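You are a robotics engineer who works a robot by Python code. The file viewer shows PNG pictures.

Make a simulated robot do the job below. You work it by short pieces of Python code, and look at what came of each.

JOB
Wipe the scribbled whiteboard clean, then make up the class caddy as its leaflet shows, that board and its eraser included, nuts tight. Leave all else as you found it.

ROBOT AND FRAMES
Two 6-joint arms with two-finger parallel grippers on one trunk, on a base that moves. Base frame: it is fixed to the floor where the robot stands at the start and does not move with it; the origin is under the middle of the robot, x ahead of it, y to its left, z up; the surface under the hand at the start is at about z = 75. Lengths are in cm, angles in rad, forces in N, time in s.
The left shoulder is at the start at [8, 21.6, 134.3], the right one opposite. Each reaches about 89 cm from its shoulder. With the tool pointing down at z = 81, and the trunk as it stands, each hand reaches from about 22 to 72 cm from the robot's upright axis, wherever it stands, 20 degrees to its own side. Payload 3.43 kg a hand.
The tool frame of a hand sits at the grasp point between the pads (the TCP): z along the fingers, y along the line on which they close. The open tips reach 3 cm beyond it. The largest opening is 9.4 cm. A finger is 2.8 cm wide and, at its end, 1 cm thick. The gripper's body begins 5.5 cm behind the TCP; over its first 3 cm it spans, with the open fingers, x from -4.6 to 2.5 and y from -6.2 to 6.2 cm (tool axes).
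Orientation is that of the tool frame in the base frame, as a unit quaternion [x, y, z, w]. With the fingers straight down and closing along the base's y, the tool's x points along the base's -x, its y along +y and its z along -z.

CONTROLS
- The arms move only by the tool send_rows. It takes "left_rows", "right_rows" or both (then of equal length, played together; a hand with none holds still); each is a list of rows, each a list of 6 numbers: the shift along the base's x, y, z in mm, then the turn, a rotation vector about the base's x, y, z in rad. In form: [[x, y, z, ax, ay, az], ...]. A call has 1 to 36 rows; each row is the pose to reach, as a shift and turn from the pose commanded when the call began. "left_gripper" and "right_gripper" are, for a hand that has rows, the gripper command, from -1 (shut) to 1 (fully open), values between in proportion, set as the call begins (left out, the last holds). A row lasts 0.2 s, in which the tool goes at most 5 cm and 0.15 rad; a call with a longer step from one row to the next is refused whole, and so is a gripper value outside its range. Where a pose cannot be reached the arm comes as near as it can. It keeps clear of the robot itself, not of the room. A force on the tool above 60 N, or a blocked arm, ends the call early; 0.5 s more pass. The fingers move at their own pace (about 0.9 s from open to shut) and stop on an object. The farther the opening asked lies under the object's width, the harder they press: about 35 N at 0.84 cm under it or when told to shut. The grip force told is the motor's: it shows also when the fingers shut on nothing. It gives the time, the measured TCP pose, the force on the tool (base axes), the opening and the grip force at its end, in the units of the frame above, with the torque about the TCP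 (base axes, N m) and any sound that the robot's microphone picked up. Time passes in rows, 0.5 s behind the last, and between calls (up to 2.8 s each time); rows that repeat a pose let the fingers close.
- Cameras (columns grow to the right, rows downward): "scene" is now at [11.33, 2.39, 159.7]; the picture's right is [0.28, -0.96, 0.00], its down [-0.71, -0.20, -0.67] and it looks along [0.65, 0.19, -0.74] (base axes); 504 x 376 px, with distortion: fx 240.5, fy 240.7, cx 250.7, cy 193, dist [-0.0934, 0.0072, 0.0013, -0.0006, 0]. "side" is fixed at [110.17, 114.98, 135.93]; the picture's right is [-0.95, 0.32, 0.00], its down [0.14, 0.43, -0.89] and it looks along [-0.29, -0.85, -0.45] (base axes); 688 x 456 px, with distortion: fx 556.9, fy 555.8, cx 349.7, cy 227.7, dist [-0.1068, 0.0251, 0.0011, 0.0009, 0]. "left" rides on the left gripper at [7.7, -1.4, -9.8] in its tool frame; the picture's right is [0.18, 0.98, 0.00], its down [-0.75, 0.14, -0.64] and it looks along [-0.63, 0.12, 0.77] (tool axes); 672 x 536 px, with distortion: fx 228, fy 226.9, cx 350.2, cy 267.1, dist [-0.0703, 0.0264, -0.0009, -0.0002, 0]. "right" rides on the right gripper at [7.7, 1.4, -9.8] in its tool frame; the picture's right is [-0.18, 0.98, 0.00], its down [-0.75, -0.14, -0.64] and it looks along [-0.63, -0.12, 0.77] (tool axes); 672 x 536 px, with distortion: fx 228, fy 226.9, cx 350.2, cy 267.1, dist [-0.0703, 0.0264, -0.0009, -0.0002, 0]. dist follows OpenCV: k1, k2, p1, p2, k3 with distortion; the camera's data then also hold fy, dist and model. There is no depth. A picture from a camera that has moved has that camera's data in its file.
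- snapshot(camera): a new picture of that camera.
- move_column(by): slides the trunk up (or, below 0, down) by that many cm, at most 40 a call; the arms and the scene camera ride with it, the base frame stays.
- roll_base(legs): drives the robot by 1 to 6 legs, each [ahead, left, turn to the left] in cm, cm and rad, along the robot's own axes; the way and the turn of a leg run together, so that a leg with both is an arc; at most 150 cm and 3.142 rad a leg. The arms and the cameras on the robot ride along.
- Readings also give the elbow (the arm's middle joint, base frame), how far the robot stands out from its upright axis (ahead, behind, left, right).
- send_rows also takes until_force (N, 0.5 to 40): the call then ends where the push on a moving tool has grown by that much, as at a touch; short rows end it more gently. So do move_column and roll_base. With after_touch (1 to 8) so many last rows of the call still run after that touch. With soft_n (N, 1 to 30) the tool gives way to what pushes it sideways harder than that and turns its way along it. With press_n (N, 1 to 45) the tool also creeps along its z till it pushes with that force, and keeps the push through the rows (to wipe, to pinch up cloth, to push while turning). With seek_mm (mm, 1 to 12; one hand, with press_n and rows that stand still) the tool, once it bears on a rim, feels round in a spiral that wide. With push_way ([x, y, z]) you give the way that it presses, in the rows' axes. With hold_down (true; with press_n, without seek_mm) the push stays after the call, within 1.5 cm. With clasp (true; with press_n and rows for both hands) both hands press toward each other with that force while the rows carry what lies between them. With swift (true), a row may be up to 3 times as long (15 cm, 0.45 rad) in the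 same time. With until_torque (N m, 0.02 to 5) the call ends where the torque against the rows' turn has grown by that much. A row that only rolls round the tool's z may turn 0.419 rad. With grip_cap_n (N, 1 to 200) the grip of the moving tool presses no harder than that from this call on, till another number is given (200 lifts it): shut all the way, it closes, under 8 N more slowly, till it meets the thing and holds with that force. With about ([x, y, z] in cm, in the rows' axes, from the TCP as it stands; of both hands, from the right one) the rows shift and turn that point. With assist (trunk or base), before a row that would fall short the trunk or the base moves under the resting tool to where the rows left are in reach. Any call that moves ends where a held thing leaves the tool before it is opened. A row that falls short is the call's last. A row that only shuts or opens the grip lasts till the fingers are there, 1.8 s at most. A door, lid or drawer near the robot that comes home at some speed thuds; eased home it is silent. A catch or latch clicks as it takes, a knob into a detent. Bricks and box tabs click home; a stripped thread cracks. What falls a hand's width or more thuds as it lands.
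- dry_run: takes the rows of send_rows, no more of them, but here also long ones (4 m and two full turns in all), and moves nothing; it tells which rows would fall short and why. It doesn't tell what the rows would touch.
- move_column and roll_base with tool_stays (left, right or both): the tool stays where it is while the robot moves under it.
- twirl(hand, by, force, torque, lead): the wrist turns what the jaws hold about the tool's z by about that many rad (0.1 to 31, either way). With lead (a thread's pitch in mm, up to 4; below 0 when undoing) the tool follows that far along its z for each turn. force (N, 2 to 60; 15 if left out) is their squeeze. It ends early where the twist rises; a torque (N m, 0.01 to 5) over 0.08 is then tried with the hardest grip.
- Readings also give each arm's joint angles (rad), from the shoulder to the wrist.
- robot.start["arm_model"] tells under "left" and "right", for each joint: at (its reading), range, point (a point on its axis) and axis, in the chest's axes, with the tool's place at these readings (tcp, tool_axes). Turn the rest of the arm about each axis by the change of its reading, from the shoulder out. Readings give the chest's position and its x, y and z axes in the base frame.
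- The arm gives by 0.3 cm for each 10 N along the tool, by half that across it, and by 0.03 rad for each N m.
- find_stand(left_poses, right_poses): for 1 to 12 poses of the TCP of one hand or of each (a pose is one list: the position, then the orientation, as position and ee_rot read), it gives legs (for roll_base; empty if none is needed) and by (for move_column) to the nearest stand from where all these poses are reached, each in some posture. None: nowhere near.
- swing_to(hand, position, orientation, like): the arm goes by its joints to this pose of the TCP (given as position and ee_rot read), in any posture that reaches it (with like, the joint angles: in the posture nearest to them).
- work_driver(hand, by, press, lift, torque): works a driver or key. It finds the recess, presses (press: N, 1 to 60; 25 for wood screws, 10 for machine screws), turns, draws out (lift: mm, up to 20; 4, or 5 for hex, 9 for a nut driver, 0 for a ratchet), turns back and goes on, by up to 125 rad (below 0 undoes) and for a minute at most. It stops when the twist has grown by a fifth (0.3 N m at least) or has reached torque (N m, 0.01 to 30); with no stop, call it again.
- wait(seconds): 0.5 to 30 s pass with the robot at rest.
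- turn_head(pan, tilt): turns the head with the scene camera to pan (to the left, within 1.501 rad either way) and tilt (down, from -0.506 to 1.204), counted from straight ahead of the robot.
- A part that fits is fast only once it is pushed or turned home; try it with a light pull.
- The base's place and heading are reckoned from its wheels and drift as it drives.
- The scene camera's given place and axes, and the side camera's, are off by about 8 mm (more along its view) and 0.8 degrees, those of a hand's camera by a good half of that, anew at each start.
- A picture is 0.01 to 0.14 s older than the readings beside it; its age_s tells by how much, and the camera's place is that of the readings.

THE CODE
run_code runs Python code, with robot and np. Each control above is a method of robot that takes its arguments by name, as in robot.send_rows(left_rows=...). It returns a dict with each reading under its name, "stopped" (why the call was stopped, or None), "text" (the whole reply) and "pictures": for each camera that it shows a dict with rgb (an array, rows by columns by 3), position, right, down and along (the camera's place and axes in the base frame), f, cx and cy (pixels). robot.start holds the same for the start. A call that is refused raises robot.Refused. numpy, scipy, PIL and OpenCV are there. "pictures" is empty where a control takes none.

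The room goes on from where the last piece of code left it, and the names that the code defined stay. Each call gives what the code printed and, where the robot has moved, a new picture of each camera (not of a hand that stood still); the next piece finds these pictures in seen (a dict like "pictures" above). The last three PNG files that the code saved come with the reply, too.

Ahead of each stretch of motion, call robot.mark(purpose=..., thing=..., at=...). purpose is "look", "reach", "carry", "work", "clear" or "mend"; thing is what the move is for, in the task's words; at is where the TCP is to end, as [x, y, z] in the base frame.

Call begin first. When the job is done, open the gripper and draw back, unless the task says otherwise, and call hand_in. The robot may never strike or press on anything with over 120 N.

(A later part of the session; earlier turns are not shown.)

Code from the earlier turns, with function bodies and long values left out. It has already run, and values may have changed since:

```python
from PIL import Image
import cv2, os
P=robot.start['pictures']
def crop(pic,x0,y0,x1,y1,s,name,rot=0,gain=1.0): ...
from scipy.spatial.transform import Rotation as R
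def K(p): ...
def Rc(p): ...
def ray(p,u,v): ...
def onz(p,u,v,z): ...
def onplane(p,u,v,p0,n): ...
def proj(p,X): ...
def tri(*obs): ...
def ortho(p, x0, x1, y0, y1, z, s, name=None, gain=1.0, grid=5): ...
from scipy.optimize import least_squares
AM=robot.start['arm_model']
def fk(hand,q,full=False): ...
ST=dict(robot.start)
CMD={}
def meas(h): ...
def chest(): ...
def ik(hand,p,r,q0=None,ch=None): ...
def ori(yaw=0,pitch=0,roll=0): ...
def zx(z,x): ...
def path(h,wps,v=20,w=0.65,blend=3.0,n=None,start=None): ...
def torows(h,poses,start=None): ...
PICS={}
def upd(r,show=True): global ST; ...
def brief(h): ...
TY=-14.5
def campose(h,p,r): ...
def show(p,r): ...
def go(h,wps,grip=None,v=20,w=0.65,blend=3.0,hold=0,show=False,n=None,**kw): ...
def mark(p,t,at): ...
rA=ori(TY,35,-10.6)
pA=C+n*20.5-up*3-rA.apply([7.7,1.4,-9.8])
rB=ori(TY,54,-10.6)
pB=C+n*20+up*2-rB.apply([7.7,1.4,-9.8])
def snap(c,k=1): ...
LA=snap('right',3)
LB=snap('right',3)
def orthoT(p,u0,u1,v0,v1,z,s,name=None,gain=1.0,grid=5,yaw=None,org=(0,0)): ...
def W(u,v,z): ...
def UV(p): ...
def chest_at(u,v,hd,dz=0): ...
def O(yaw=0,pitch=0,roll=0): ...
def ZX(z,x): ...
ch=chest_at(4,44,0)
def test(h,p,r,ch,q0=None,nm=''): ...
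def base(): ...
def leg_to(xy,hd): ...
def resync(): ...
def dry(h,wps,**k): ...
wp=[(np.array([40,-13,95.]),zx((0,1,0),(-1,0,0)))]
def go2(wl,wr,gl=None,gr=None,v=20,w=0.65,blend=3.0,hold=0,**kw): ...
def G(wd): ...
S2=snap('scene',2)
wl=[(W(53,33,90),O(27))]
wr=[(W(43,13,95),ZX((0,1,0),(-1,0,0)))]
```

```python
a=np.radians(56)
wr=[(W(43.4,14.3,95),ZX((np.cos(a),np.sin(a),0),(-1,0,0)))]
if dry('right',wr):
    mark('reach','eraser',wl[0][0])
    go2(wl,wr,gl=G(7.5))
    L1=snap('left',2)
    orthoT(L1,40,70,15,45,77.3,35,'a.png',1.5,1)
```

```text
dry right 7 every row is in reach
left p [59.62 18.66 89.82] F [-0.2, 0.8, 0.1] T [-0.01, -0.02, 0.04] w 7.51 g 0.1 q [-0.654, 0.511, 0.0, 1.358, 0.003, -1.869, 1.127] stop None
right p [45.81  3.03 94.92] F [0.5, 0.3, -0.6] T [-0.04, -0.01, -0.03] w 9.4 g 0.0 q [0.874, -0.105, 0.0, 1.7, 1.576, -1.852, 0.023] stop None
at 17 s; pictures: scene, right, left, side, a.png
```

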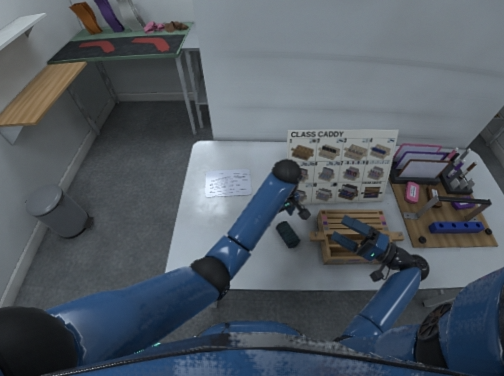

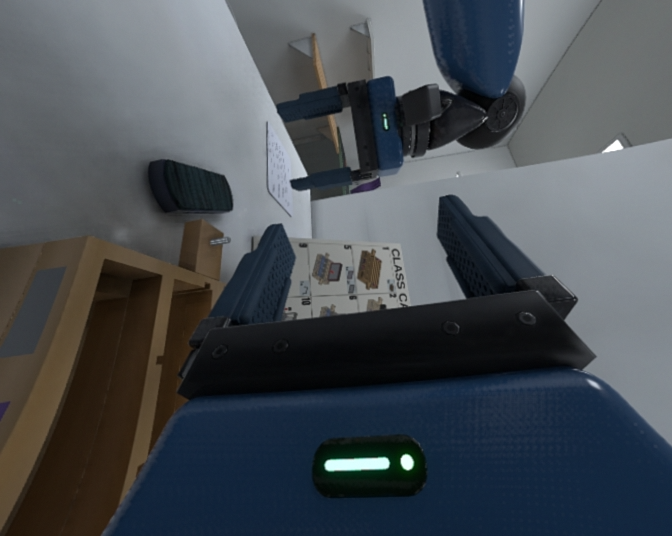

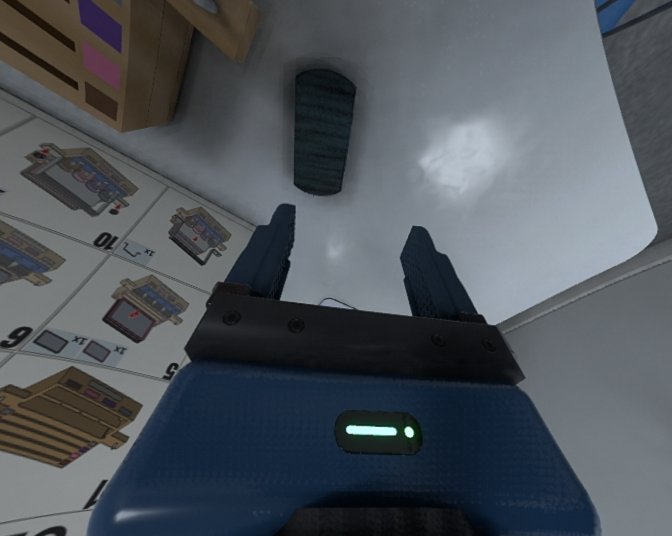

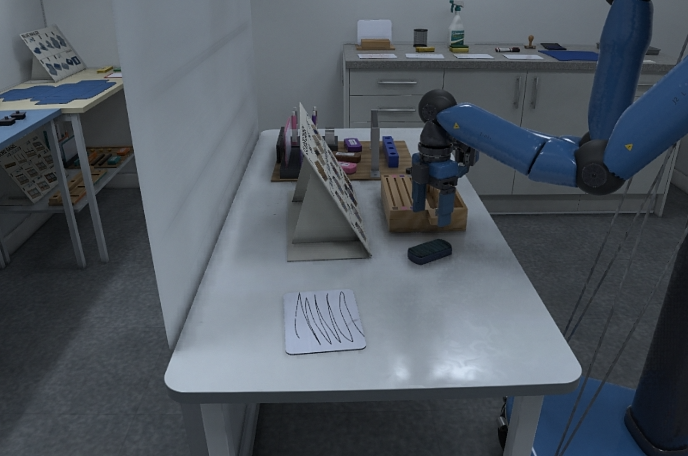

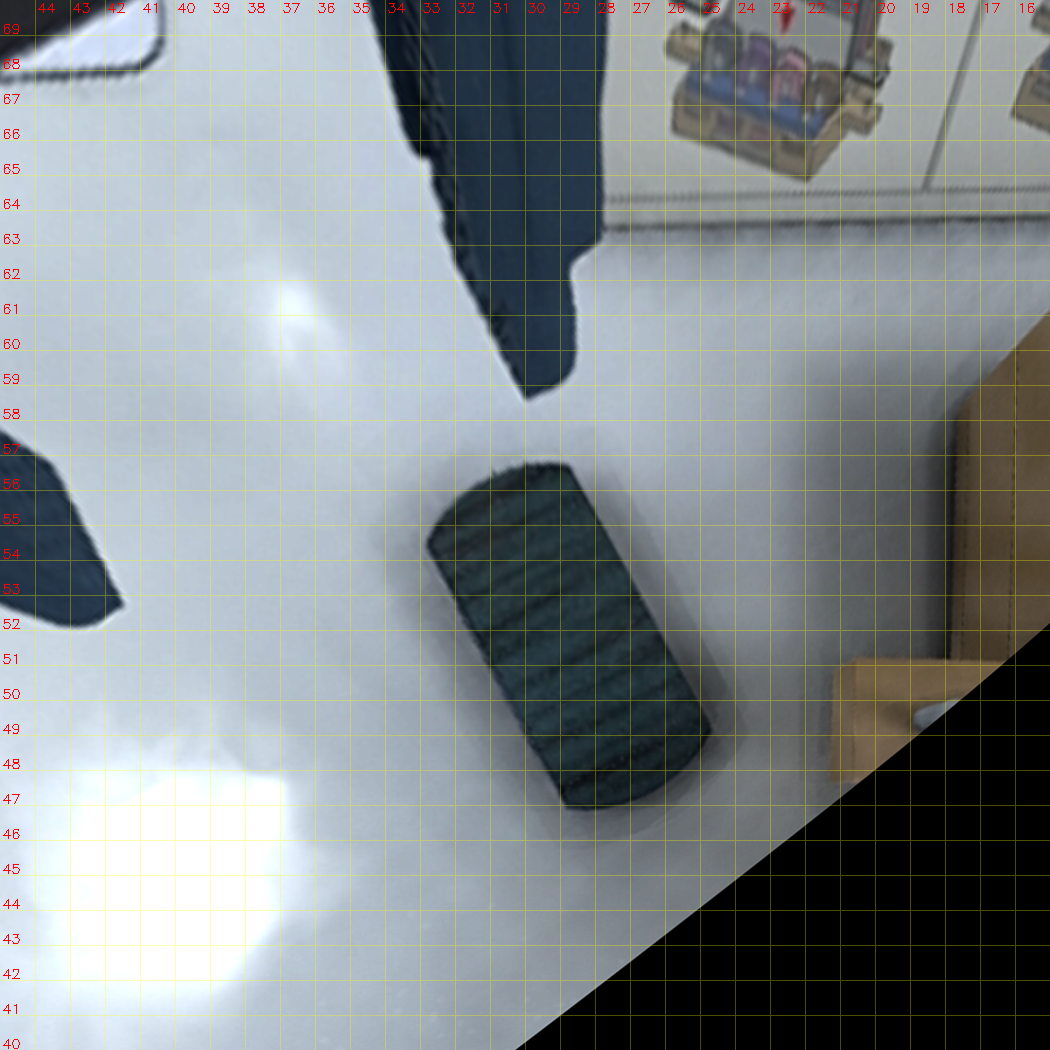

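```python
R1=snap('right',2)
def crops(items,name,s=6,gain=1.6,step=10):
    ims=[]
    for pic,x0,y0,x1,y1 in items:
        a=np.clip(255*(pic['rgb'][y0:y1,x0:x1].astype(float)*gain/255)**0.8,0,255).astype(np.uint8)
        a=cv2.resize(a,None,fx=s,fy=s,interpolation=cv2.INTER_CUBIC)
        for x in range(-(-x0//step)*step,x1,step):
            c=int((x-x0+.5)*s); cv2.line(a,(c,0),(c,8),(255,255,0),1); cv2.putText(a,str(x),(c-12,20),0,0.38,(255,255,0),1)
        for y in range(-(-y0//step)*step,y1,step):
            c=int((y-y0+.5)*s); cv2.line(a,(0,c),(8,c),(255,255,0),1); cv2.putText(a,str(y),(10,c+4),0,0.38,(255,255,0),1)
        for x in range(-(-x0//step)*step,x1,step):
            for y in range(-(-y0//step)*step,y1,step):
                cv2.circle(a,(int((x-x0+.5)*s),int((y-y0+.5)*s)),1,(255,0,0),-1)
        ims.append(a)
    H=max(i.shape[0] for i in ims)
    Image.fromarray(np.hstack([np.pad(i,((0,H-i.shape[0]),(0,6),(0,0))) for i in ims])).save(name)
crops([(R1,135,145,245,255),(L1,280,60,370,205)],'a.png',7,2.2)
crops([(L1,230,190,470,320)],'b.png',6,2.2)
crops([(R1,220,180,500,335)],'c.png',5,2.2)
```

```text
at 17 s; pictures: a.png, b.png, c.png
```

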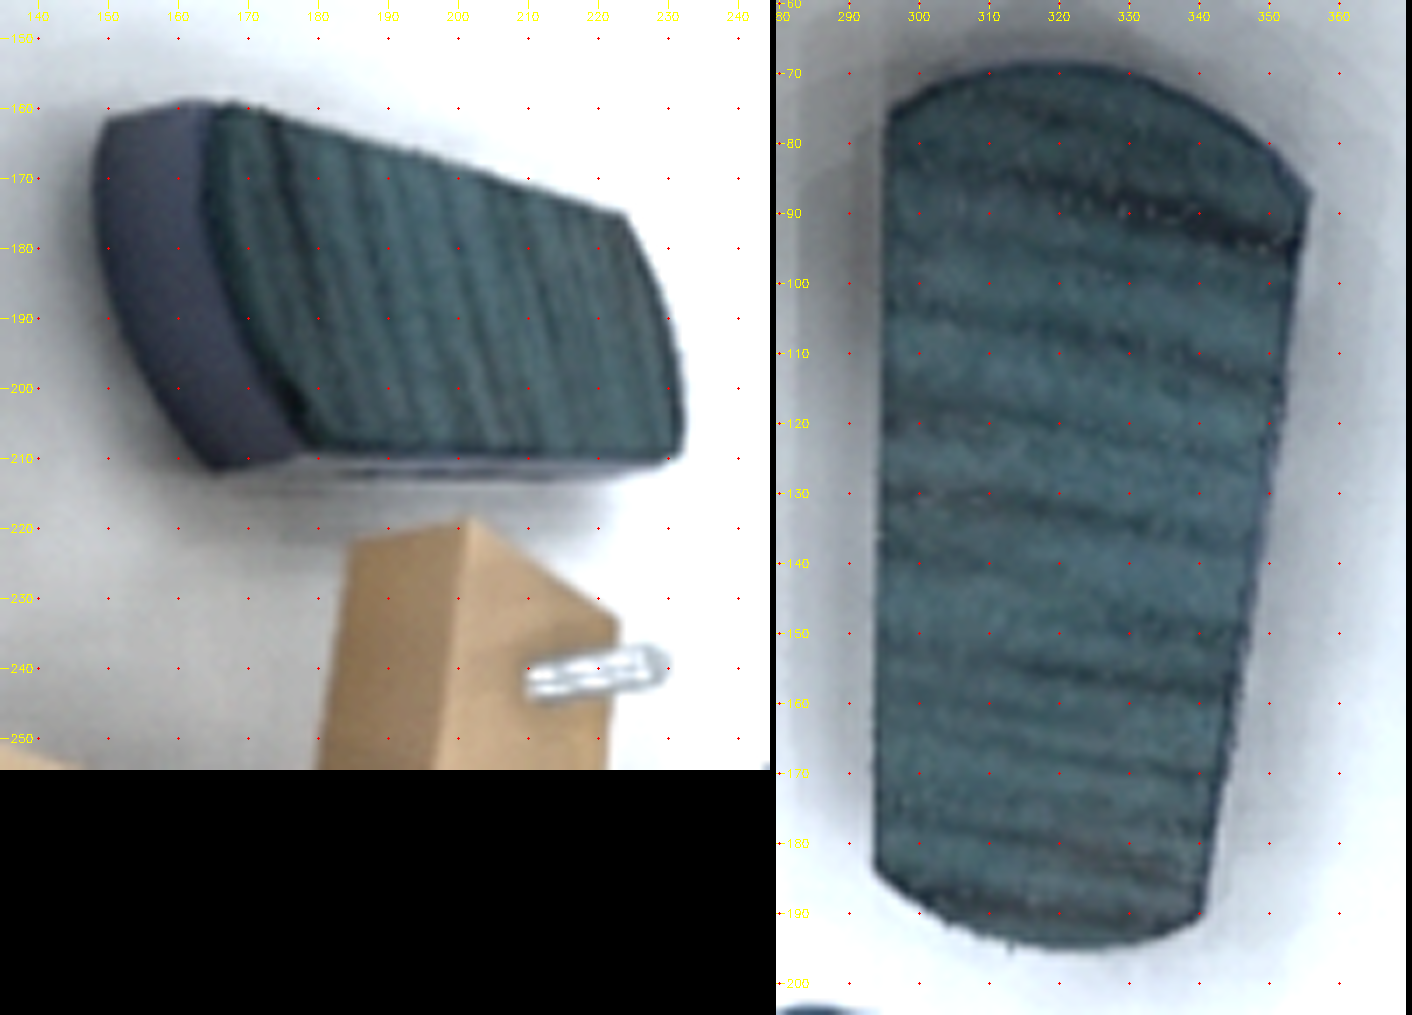

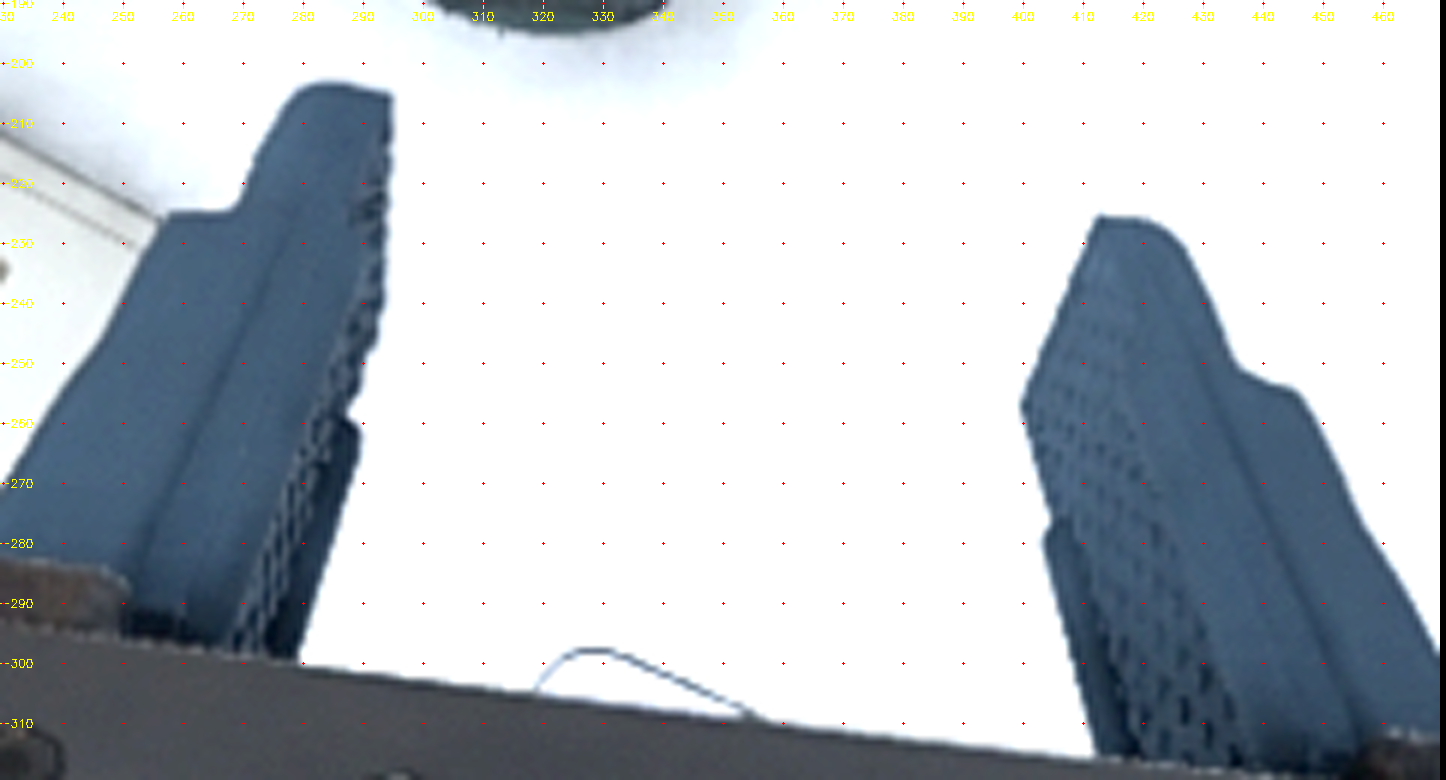

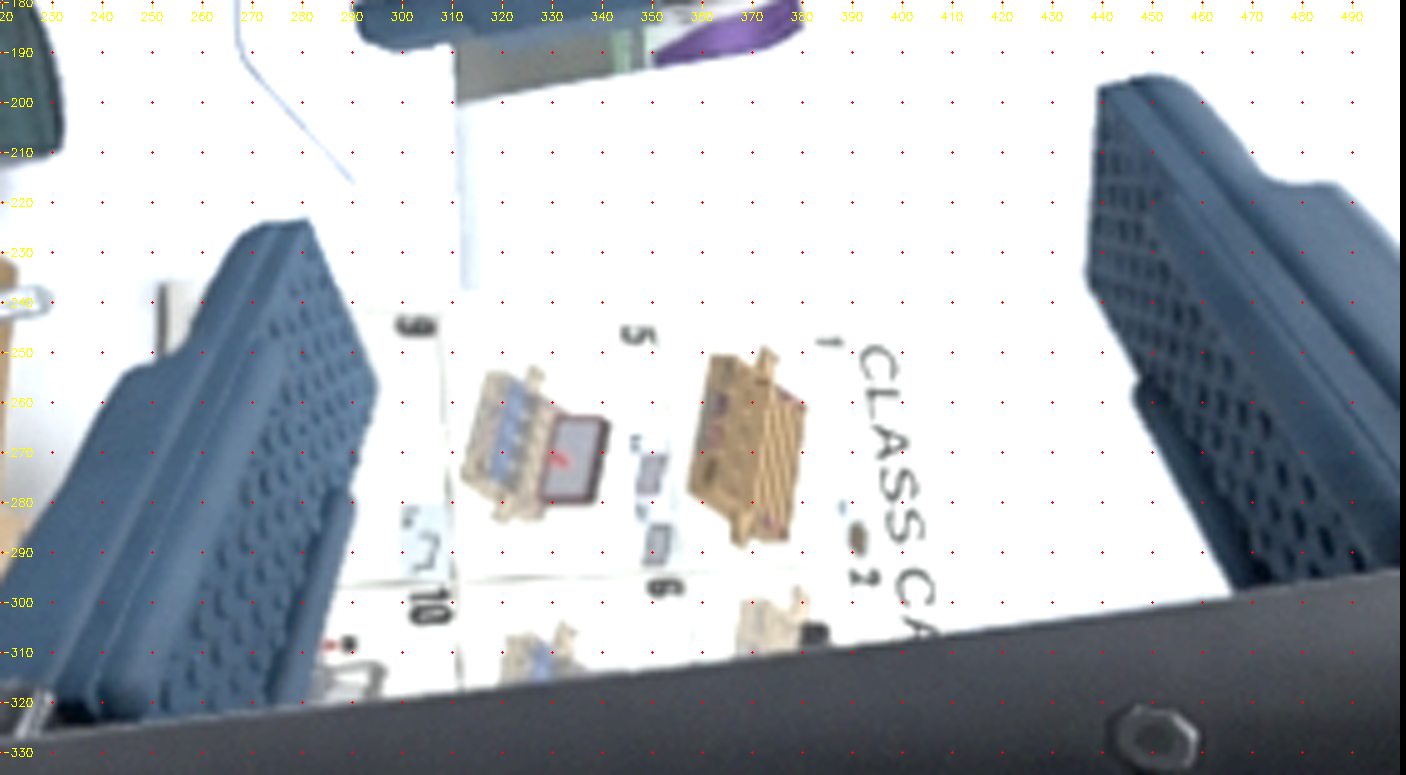

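```python
for a,b in [((167,159.5),(355.5,87)),((224,175),(340.5,190)),((231.5,209.5),(293.5,184)),((180,208),(295.5,76.5))]:
    X,e=tri((R1,*a),(L1,*b)); print(UV(X),e)
def toolcam(h):
    b=P[h]; p0=np.array(robot.start[h+'_position']); r0=R.from_quat(robot.start[h+'_ee_rot'])
    d=dict(b); d['position']=r0.inv().apply(b['position']-p0)
    for k in('right','down','along'): d[k]=r0.inv().apply(np.array(b[k]))
    return d
TC={h:toolcam(h) for h in('left','right')}
for h in TC: print(h,[TC[h][k].round(4).tolist() for k in('position','right','down','along')])
print('left',[onz(TC['left'],*x,3) for x in[(294.7,205),(412.5,225.3),(399.7,257)]])
print('right',[onz(TC['right'],*x,3) for x in[(281,223.2),(295,257),(439.2,197),(436.5,235)]])
print(proj(TC['right'],[[1.4,-4.7,3],[-1.4,-4.7,3],[1.4,4.7,3],[-1.4,4.7,3]]))
print(proj(TC['left'],[[1.4,-3.75,3],[1.4,3.75,3],[-1.4,3.75,3]]))
X=onz(R1,180,208,77.3); 
for z in(74.8,75,75.2,75.5): print(z,UV(onz(R1,164.5,211.5,z)),UV(X))
```

```text
[46.78 28.9  77.26] [0.19 0.19]
[54.15 32.77 77.79] [0.1 0.1]
[56.51 28.82 77.56] [0.1 0.1]
[49.12 24.79 77.08] [0.16 0.16]
left [[7.5226, -1.3049, -9.9474], [0.1826, 0.9832, -0.0011], [-0.7537, 0.1393, -0.6423], [-0.6313, 0.1181, 0.7665]]
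right [[7.71, 1.41, -9.9], [-0.1837, 0.983, 0.0], [-0.7535, -0.1408, -0.6422], [-0.6313, -0.118, 0.7665]]
left [array([ 1.1 , -3.52,  3.  ]), array([1.07, 4.  , 3.  ]), array([-1.56,  4.01,  3.  ])]
right [array([ 1.52, -4.25,  3.  ]), array([-1.26, -4.28,  3.  ]), array([1.48, 5.62, 3.  ]), array([-1.22,  5.59,  3.  ])]
[[275.15 225.94]
 [290.1  259.36]
 [423.57 200.69]
 [422.98 239.28]]
[[291.06 199.8 ]
 [410.57 220.16]
 [397.   254.67]]
74.8 [49.3 25.1 74.8] [48.79 24.71 77.3 ]
75 [49.13 24.96 75.  ] [48.79 24.71 77.3 ]
75.2 [48.97 24.83 75.2 ] [48.79 24.71 77.3 ]
75.5 [48.72 24.63 75.5 ] [48.79 24.71 77.3 ]
at 17 s; pictures: none, as the robot has not moved
```

```python
crops([(R1,205,337,235,367),(R1,265,331,295,361),(R1,436,313,466,343),(R1,511,303,541,333)],'a.png',12,3.5,5)
crops([(L1,217,303,247,333),(L1,281,311,311,341),(L1,423,326,453,356),(L1,474,330,504,360)],'b.png',12,3.0,5)
crops([(P['left'],160,190,320,380),(P['left'],400,210,540,400)],'c.png',5,2.5,10)
```

```text
at 17 s; pictures: a.png, b.png, c.png
```

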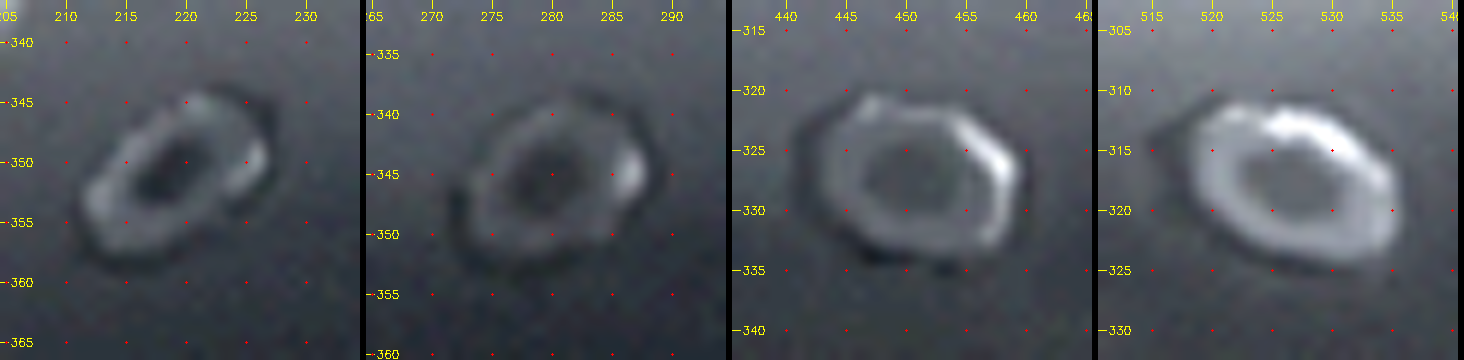

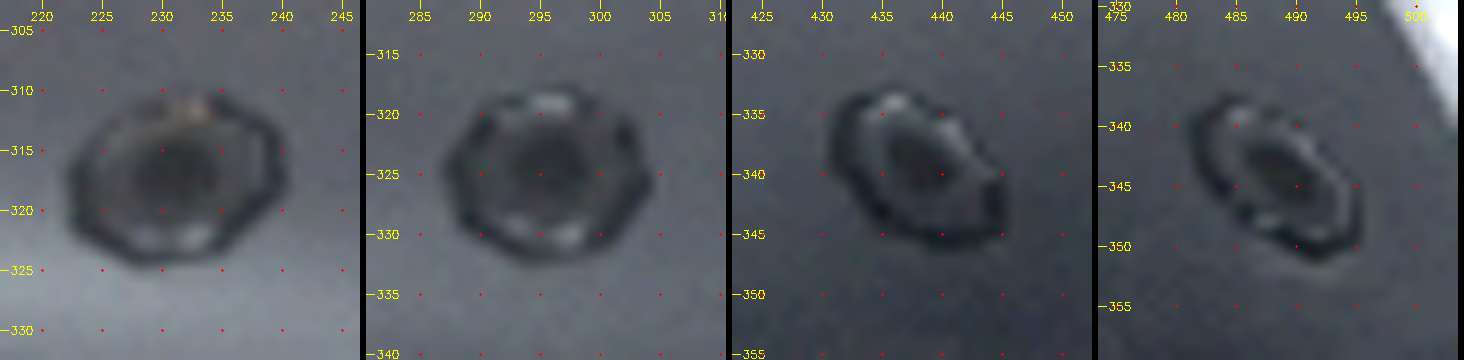

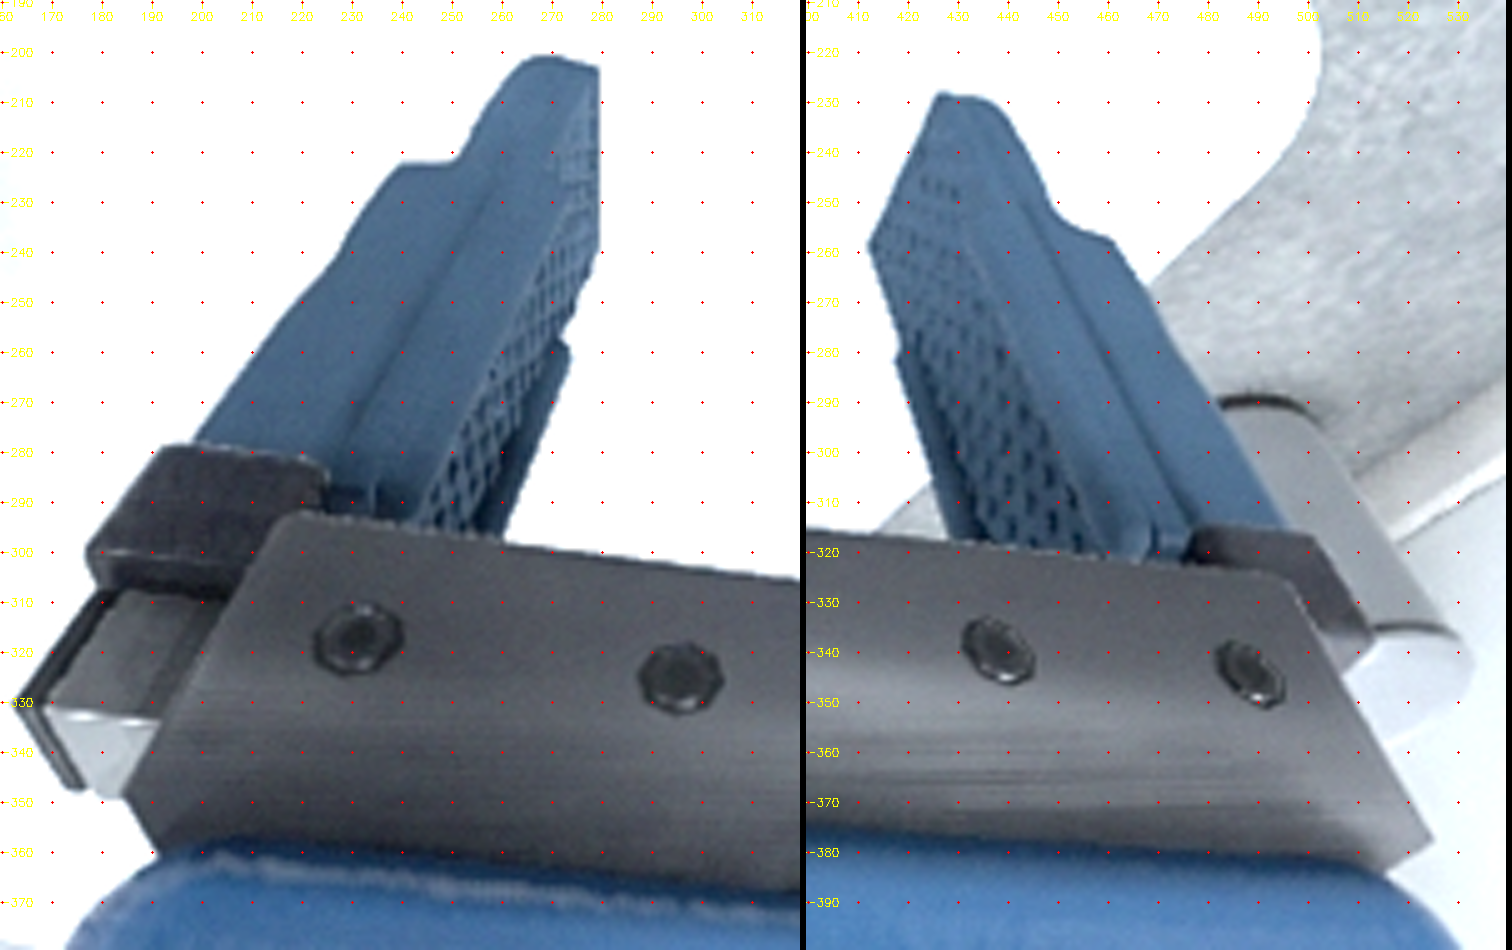

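```python
NOM={}
for h,s in(('right',1),('left',-1)):
    M=np.array([[-0.1837*s,0.983,0],[-0.7535,-0.1408*s,-0.6422],[-0.6313,-0.118*s,0.7665]]).T
    NOM[h]=(np.array([7.7,1.4*s,-9.8]),R.from_matrix(M))
def mkcam(h,pos,rot,src=None):
    d=dict(src if src is not None else P[h]); M=rot.as_matrix()
    d['position']=np.array(pos);d['right']=M[:,0];d['down']=M[:,1];d['along']=M[:,2]; return d
def mount(h,x): return NOM[h][0]+x[:3],R.from_rotvec(x[3:6])*NOM[h][1]
GOBS={'right':[('tip',1,-1,9.4,281,223.2),('tip',-1,-1,9.4,295,257),('tip',1,1,9.4,439.2,197),('tip',-1,1,9.4,436.5,235),
               ('s',0,-1,0,218.8,350.7),('s',1,-1,0,279.6,345.3),('s',1,1,0,450.5,327.5),('s',0,1,0,526.6,317.8)],
      'left':[('tip',1,-1,7.51,294.7,205),('tip',1,1,7.51,412.5,225.3),('tip',-1,1,7.51,399.7,257),
              ('tip',1,-1,9.39,279.2,202.8),('tip',-1,-1,9.39,279.2,239.5),('tip',1,1,9.39,426,227.8),('tip',-1,1,9.39,412,258.8),
              ('s',0,-1,0,231,317),('s',1,-1,0,295.6,324.7),('s',1,1,0,438.4,339.4),('s',0,1,0,489.2,343.9)]}
def gres(xr,xl,g):
    r=[]
    for h,x in(('right',xr),('left',xl)):
        c=mkcam(h,*mount(h,x))
        for k,a,b,w,u,v in GOBS[h]:
            X=[a*g[0],b*(w/2+g[2]),g[1]] if k=='tip' else [g[3],b*g[5+a],g[4]]
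            r+=list((proj(c,X)[0]-[u,v])/0.4)
        r+=list(x[:3]/0.35)+list(x[3:]/0.006)
    r+=[(g[0]-1.4)/0.05,(g[1]-3)/0.05,g[2]/0.05]
    return r
s=least_squares(lambda x:gres(x[:6],x[6:12],x[12:]),np.r_[np.zeros(12),1.4,3,0,2,-6.5,3.5,2])
cov=np.linalg.inv(s.jac.T@s.jac); np.set_printoptions(precision=3)
print(s.x[:6],s.x[6:12],s.x[12:]); print(np.sqrt(np.diag(cov))); print(s.fun.round(1))
CAL={'right':s.x[:6],'left':s.x[6:12]}; GG=s.x[12:]
def tcp_of(h,p):
    rc=R.from_matrix(Rc(p)); rt=rc*NOM[h][1].inv(); return np.array(p['position'])-rt.apply(NOM[h][0]),rt
for h,pic,cmd in(('right',LA,(pA,rA)),('right',LB,(pB,rB)),('right',R1,CMD['right']),('left',L1,CMD['left'])):
    t,r=tcp_of(h,pic); print(h,t-cmd[0],(r*cmd[1].inv()).as_rotvec())
for h in('left','right'):
    t,A=fk(h,ST[h+'_joint angles']); c=chest(); print(h,'meas-cmd',meas(h)[0]-CMD[h][0],(meas(h)[1]*CMD[h][1].inv()).as_rotvec(),'fk-cmd',c[0]+c[1]@t-CMD[h][0])
```

```text
[-0.442 -0.838  0.39  -0.006  0.002 -0.007] [ 0.155 -0.206 -0.213 -0.004 -0.003 -0.001] [ 1.329  2.996  0.037  2.469 -6.301  3.835  2.102]
[0.078 0.023 0.114 0.001 0.004 0.002 0.083 0.054 0.119 0.002 0.004 0.003 0.014 0.049 0.037 0.101 0.106 0.078 0.043]
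[ 0.2 -0.6  0.5 -0.5  0.3 -0.8  0.6  1.6 -0.2  0.7  0.1  0.7 -0.  -0.7 -0.6 -0.3 -1.3 -2.4  1.1 -1.   0.4 -1.1 -0.1  1.   0.3  0.1 -0.2  0.1 -0.1  0.3  0.6
 -1.3  0.1 -0.2 -0.3  0.2 -0.5  0.   0.2  0.1  0.2 -0.1 -0.1 -0.1  0.4 -0.6 -0.6 -0.6 -0.4 -0.2 -1.4 -0.1  0.7]
right [-0.08  -0.116  0.073] [-0.001  0.002  0.002]
right [-0.019 -0.042 -0.077] [0.002 0.006 0.003]
right [ 0.082  0.247 -0.088] [-0.002 -0.     0.003]
left [ 0.272  0.023 -0.2  ] [-0.001  0.004  0.003]
left meas-cmd [ 0.046 -0.019 -0.18 ] [-0.002  0.004  0.002] fk-cmd [ 0.225 -0.088 -0.265]
right meas-cmd [ 0.212  0.052 -0.08 ] [-0.003  0.001  0.004] fk-cmd [ 0.172  0.076 -0.166]
at 17 s; pictures: none, as the robot has not moved
```

```python
PV={'left':0.01,'right':0.01}; FUSED={}
def fuse(h,p,key):
    if FUSED.get((h,key))==tuple(np.round(p,3)): return
    FUSED[(h,key)]=tuple(np.round(p,3))
    if np.linalg.norm(ST[h+'_wrist_force'])>4: return
    k=PV[h]/(PV[h]+0.011); CMD[h]=(CMD[h][0]+k*(p-CMD[h][0]),CMD[h][1]); PV[h]*=1-k
def after(h,r,last,kw,dist):
    m=meas(h)
    if r['stopped'] or any(k in kw for k in('press_n','soft_n','seek_mm')) or np.linalg.norm(m[0]-last[0])>1.0:
        CMD[h]=m; PV[h]=0.011; FUSED[(h,'m')]=tuple(np.round(m[0],3))
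        if np.linalg.norm(m[0]-last[0])>1.0: print('  off target by',m[0]-last[0])
    else:
        CMD[h]=last; PV[h]+=min(0.1,0.015+0.003*dist)**2; fuse(h,m[0],'m')
        if np.linalg.norm(ST[h+'_wrist_force'])<3 and np.linalg.norm(ST[h+'_torque'])<0.2:
            CMD[h]=(CMD[h][0],R.from_rotvec(0.7*(m[1]*last[1].inv()).as_rotvec())*last[1])
def extra(r):
    for l in r['text'].split('\n'):
        if not any(l.startswith(s) for s in('left_','right_','trunk','robot x','stands','chest','head','time','left joints','right joints')): print('  |',l)
def brief(h):
    print(h,'t',ST['time'],'uvz',UV(np.array(ST[h+'_position'])).round(2),'F',UV(np.array(ST[h+'_wrist_force'])).round(1),'T',UV(np.array(ST[h+'_torque'])).round(2),'w',ST[h+'_gripper_width'],'g',ST[h+'_grip_force'],'q',np.round(ST[h+'_joint angles'],2),'chest z',ST['chest position'][2],'stop',ST['stopped'])
def play(pp,grips={},**kw):
    first=True; pp={h:list(x) for h,x in pp.items()}
    while any(pp.values()):
        a={};last={};dist={}
        for h in pp:
            part,pp[h]=pp[h][:36],pp[h][36:]; a[h+'_rows']=torows(h,part); last[h]=part[-1]
            dist[h]=np.linalg.norm(part[-1][0]-CMD[h][0])+20*(part[-1][1]*CMD[h][1].inv()).magnitude()
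            if first and grips.get(h) is not None: a[h+'_gripper']=float(grips[h])
        r=upd(robot.send_rows(**a,**kw),False); first=False
        for h in pp: after(h,r,last[h],kw,dist[h])
        if r['stopped']: break
    for h in pp: brief(h)
    extra(r); return r
def go(h,wps,grip=None,v=20,w=0.65,blend=3.0,hold=0,n=None,**kw):
    ps=path(h,wps,v,w,blend,n); ps+=[ps[-1]]*hold
    return play({h:ps},{h:grip},**kw)
def go2(wl,wr,gl=None,gr=None,v=20,w=0.65,blend=3.0,hold=0,**kw):
    N=max(len(path('left',wl,v,w,blend)),len(path('right',wr,v,w,blend)))
    pl=path('left',wl,v,w,blend,N); pr=path('right',wr,v,w,blend,N)
    return play({'left':pl+[pl[-1]]*hold,'right':pr+[pr[-1]]*hold},{'left':gl,'right':gr},**kw)
def grip(h,g,**kw): return play({h:[CMD[h]]},{h:g},**kw)
def resync():
    for h in('left','right'): CMD[h]=meas(h); PV[h]=0.011
def calib(h,p,pose=None):
    t,r=pose if pose is not None else tcp_of(h,p); mp,mr=mount(h,CAL[h])
    d=mkcam(h,t+r.apply(mp),r*mr,p); d['tcp']=(t,r); d['hand']=h; return d
_snap=snap
def snap(c,k=2):
    p=_snap(c,k)
    if c in('left','right'):
        t,r=tcp_of(c,p); fuse(c,t,'c'); m=meas(c)
        rr=R.concatenate([r,m[1]]).mean()
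        free=np.linalg.norm(ST[c+'_wrist_force'])<4
        p=calib(c,p,(CMD[c][0].copy() if free else (t+m[0])/2,rr)); p['w']=ST[c+'_gripper_width']
    PICS[c]=p; return p
for h in('left','right'): fuse(h,meas(h)[0],'m'); CMD[h]=(CMD[h][0],meas(h)[1])
L1=snap('left'); R1=snap('right')
E=[]
for a,b in [((167,159.5),(355.5,87)),((224,175),(340.5,190)),((231.5,209.5),(293.5,184)),((180,208),(295.5,76.5))]:
    X,e=tri((R1,*a),(L1,*b)); print(UV(X),e); E.append(UV(X))
E=np.array(E); ec=E.mean(0); d=(E[1]+E[2]-E[0]-E[3])/2; ey=np.degrees(np.arctan2(d[1],d[0])); print(ec,ey,np.linalg.norm(d),np.linalg.norm(E[0]-E[3]))
```

```text
[46.815 28.486 77.215] [0.104 0.104]
[54.329 32.526 77.494] [0.119 0.119]
[56.654 28.529 77.336] [0.019 0.019]
[49.105 24.388 77.102] [0.034 0.034]
[51.726 28.482 77.287] 28.50610051654024 8.574791338336302 4.695718138983808
at 17 s; pictures: none, as the robot has not moved
```

```python
ey=28.3; ax=np.array([np.cos(np.radians(ey)),np.sin(np.radians(ey)),0])
g=np.array([51.72,28.48,78.5])+3.2*ax
mark('reach','eraser',W(*g))
go('left',[(W(g[0],g[1],83),O(ey)),(W(*g),O(ey))],v=12)
grip('left',-1,grip_cap_n=30)
L2=snap('left')
```

```text
left t 18.5 uvz [54.65 30.01 78.53] F [-0.2  0.6  0. ] T [ 0.03 -0.    0.  ] w 7.51 g 0.1 q [-0.68  0.64  0.    0.79  0.   -1.42  1.17] chest z 134.22 stop None
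left t 20.1 uvz [54.65 30.02 78.54] F [ 0.1 -0.2 -1.2] T [-0.01  0.03 -0.02] w 4.91 g 27.6 q [-0.68  0.64  0.    0.79  0.   -1.42  1.17] chest z 134.22 stop None
at 20 s; pictures: scene, left, side
```

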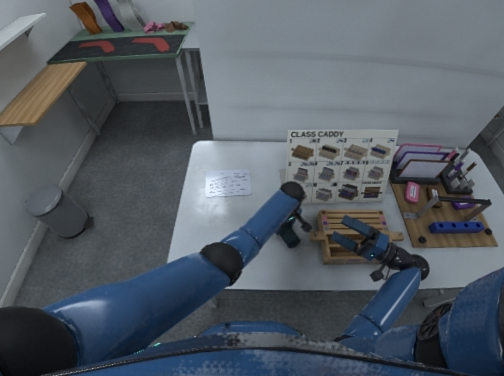

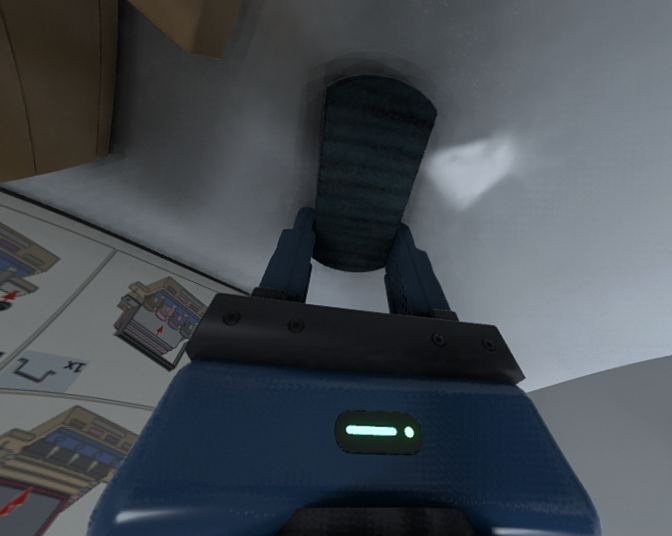

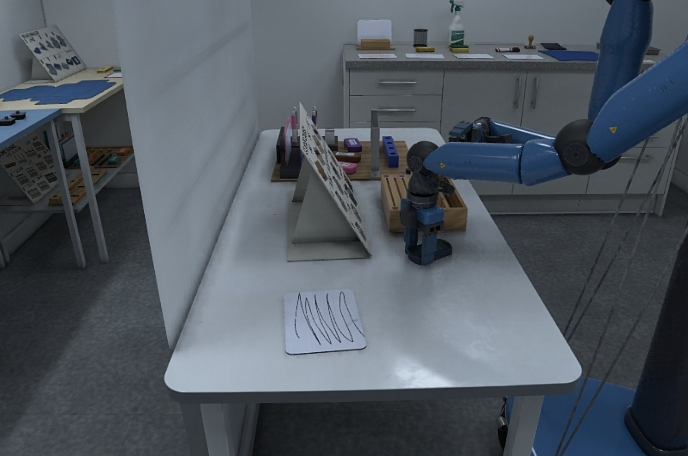

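```python
rHL=ZX((0,-1,0),(-1,0,0)); rHR=ZX((0,1,0),(-1,0,0))
wl=[(W(54.3,31,85),O(ey-5)),(W(48,46,95),rHL)]; wr=[(W(44.6,35,95),rHR)]
if dry('left',wl) and dry('right',wr):
    mark('carry','eraser',wl[-1][0])
    go2(wl,wr,gr=G(7.0))
    R2=snap('right'); L3=snap('left')
    crops([(R2,230,130,480,330),(L3,280,50,460,290)],'a.png',3.5,2.0,10)
```

```text
dry left 17 every row is in reach
dry right 8 right hand would fall short: row 6, 7, 8 (row 6: the arm would meet the other arm; short by 3.2 cm and 0.087 rad; the last pose is in reach with the trunk moved by 5.0 cm; with assist the robot looks for a place from which the rows are in reach)
at 20 s; pictures: scene, side
```

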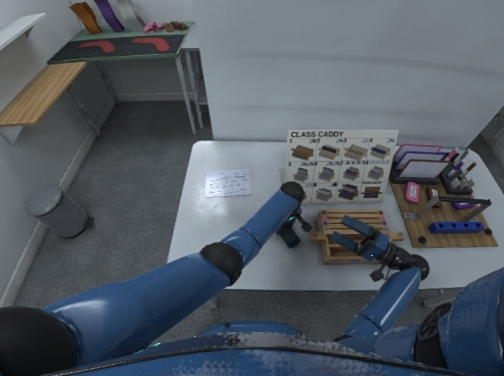

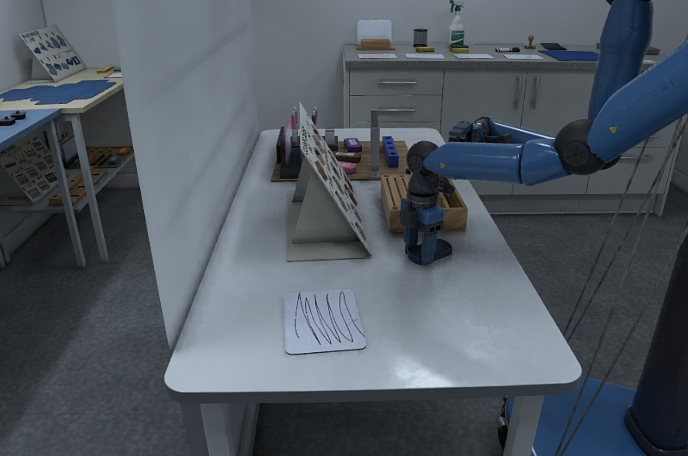

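```python
def dryp(pp):
    N=len(next(iter(pp.values()))); idx=np.unique(np.linspace(0,N-1,min(36,N)).round().astype(int))
    t=robot.dry_run(**{h+'_rows':torows(h,[ps[i] for i in idx]) for h,ps in pp.items()})['text']; print('dry',N,t); return t.startswith('every row')
pl=path('left',wl); pr=path('right',wr,n=10); pr=[CMD['right']]*(len(pl)-len(pr))+pr
pp={'left':pl,'right':pr}
if dryp(pp):
    mark('carry','eraser',wl[-1][0])
    play(pp,{'right':G(7.0)})
    R2=snap('right'); L3=snap('left')
    crops([(R2,230,130,480,330),(L3,280,50,460,290)],'a.png',3.5,2.0,10)
```

```text
dry 17 every row is in reach
left t 24.7 uvz [47.89 45.89 94.99] F [ 1.4 -0.1 -0.8] T [ 0.02  0.03 -0.02] w 4.91 g 28.0 q [ 0.04  0.02  0.    1.57  1.57 -1.61  0.02] chest z 134.22 stop None
right t 24.7 uvz [44.69 35.01 95.  ] F [ 1.3 -0.3  0.4] T [ 0.04 -0.02  0.  ] w 6.99 g 0.1 q [ 0.22 -0.05  0.    1.65  1.57 -1.78  0.02] chest z 134.22 stop None
at 25 s; pictures: scene, right, left, side, a.png
```

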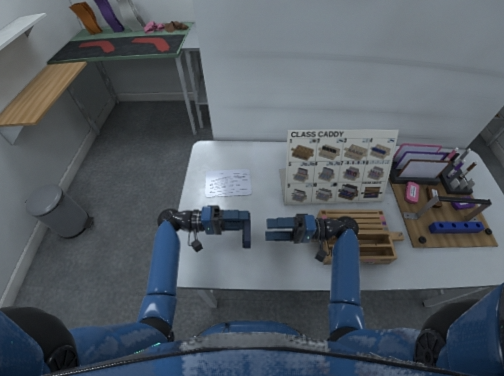

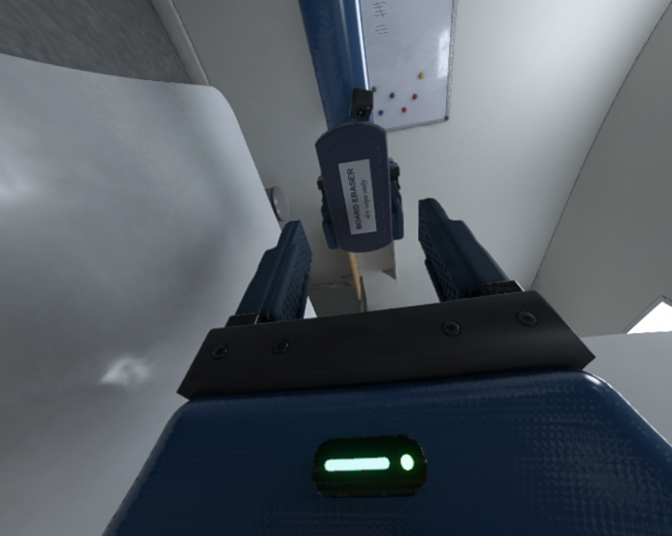

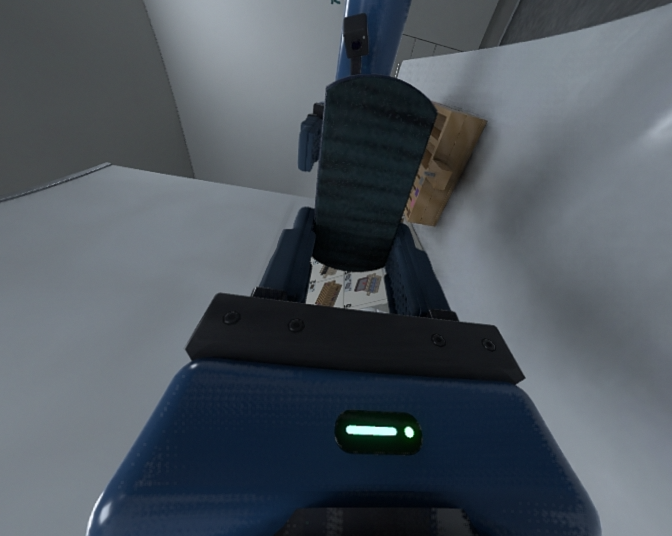

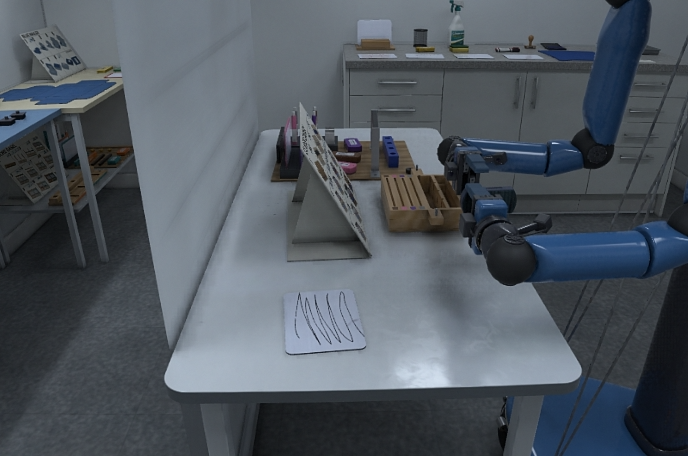

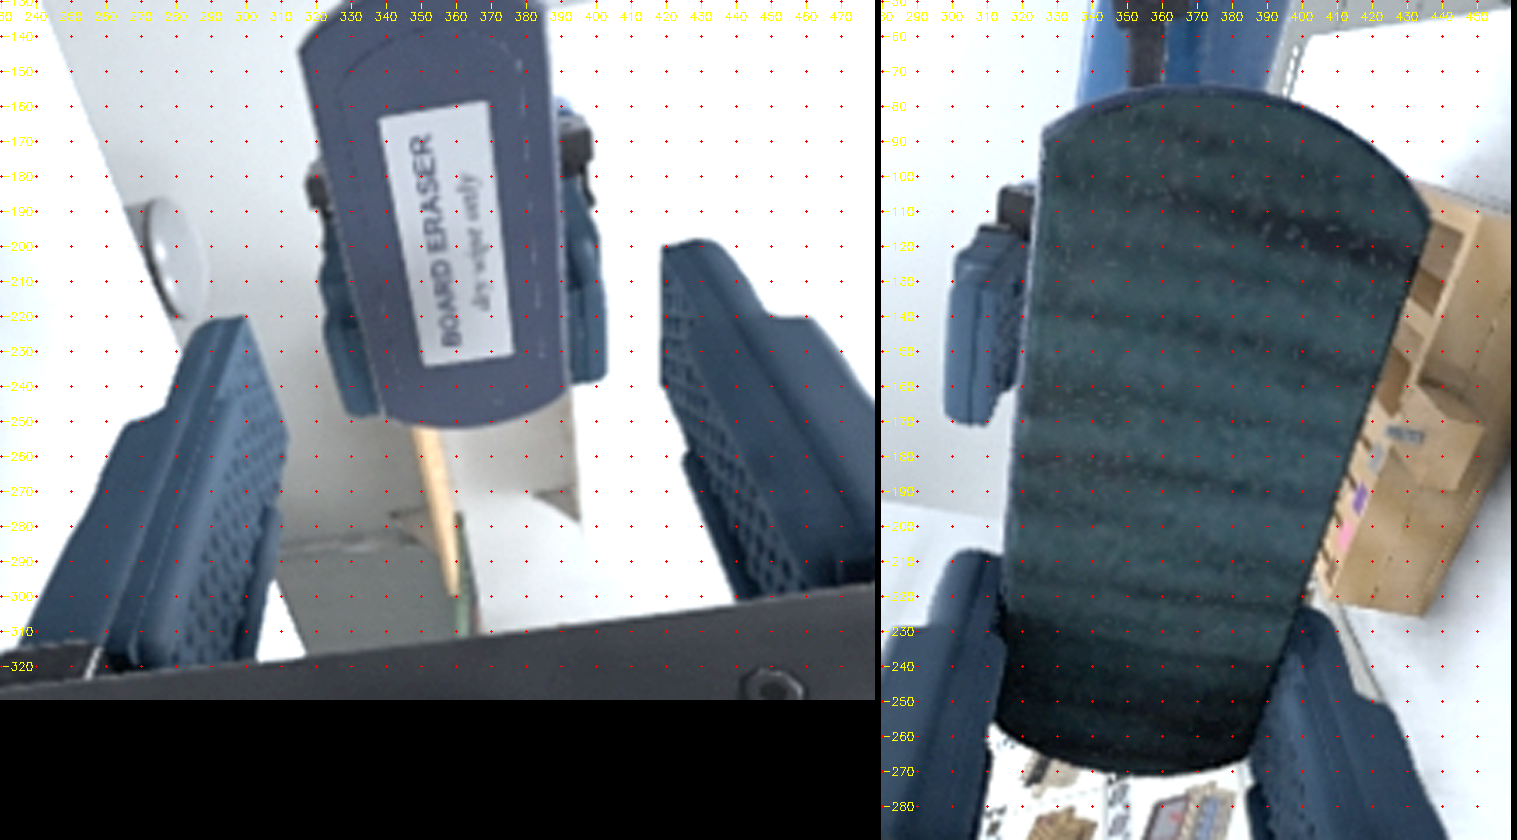

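```python
nv=W(0,1,0)
for vv in(42.2,42.45,42.7):
    Q=np.array([UV(onplane(R2,*x,W(0,vv,0),nv)) for x in[(315,143.5),(339,247.5),(391.5,242.5),(385.5,134)]]); print(vv,Q.round(2).tolist(),np.linalg.norm(Q[1]-Q[2]),np.linalg.norm(Q[0]-Q[3]))
for vv in(44.4,44.7):
    Q=np.array([UV(onplane(L3,*x,W(0,vv,0),nv)) for x in[(327.5,89),(312,256),(385,265.5),(435.5,113)]]); print(vv,Q.round(2).tolist(),np.linalg.norm(Q[1]-Q[2]),np.linalg.norm(Q[0]-Q[3]))
print(UV(CMD['left'][0]),UV(CMD['right'][0]))
# the eraser's side seen in the first views
for z in(75.0,):print(UV(onz(R1,164.5,211.5,z)),UV(onz(R1,149.5,162,z)))
```

```text
42.2 [[40.11, 42.2, 92.82], [48.61, 42.2, 92.65], [48.9, 42.2, 97.26], [40.36, 42.2, 97.44]] 4.616619837862712 4.630643375661824
42.45 [[40.15, 42.45, 92.78], [48.78, 42.45, 92.61], [49.08, 42.45, 97.29], [40.4, 42.45, 97.47]] 4.6863394124829965 4.700574731872176
42.7 [[40.19, 42.7, 92.74], [48.95, 42.7, 92.57], [49.25, 42.7, 97.31], [40.45, 42.7, 97.5]] 4.756058987103283 4.770506088082527
44.4 [[40.5, 44.4, 97.47], [49.24, 44.4, 97.35], [49.16, 44.4, 92.54], [40.44, 44.4, 92.78]] 4.8156378254016365 4.685291085726109
44.7 [[40.49, 44.7, 97.45], [49.01, 44.7, 97.33], [48.92, 44.7, 92.64], [40.43, 44.7, 92.88]] 4.690888894498348 4.563918782594849
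[47.973 45.973 95.016] [44.653 35.039 95.022]
[49.376 24.525 75.   ] [47.048 28.802 75.   ]
at 25 s; pictures: none, as the robot has not moved
```

```python
wr=[(W(44.5,41.0,95.03),rHR)]
if dry('right',wr):
    mark('reach','eraser',wr[0][0])
    go('right',wr,v=10)
    R3=snap('right'); L4=snap('left')
    if np.linalg.norm(ST['right_wrist_force'])<4:
        grip('right',-1); brief('left')
    crops([(R3,230,50,480,330),(L4,270,50,460,290)],'a.png',3.2,2.0,10)
```

```text
dry right 3 every row is in reach
right t 26.2 uvz [44.51 40.95 95.15] F [ 1.2 -0.6  0.5] T [ 0.02 -0.03  0.01] w 6.99 g 0.1 q [ 0.04 -0.08  0.    1.68  1.57 -1.61  0.03] chest z 134.22 stop None
right t 27.4 uvz [44.54 40.97 95.14] F [-0.2  0.5  1.3] T [0.01 0.   0.02] w 4.92 g 34.8 q [ 0.04 -0.08  0.    1.67  1.57 -1.61  0.02] chest z 134.22 stop None
left t 27.4 uvz [47.9  45.9  94.96] F [ 0.  -0.5 -2.2] T [ 0.03 -0.04 -0.01] w 4.91 g 27.2 q [ 0.04  0.02  0.    1.57  1.57 -1.61  0.02] chest z 134.22 stop None
at 27 s; pictures: scene, right, side, a.png
```

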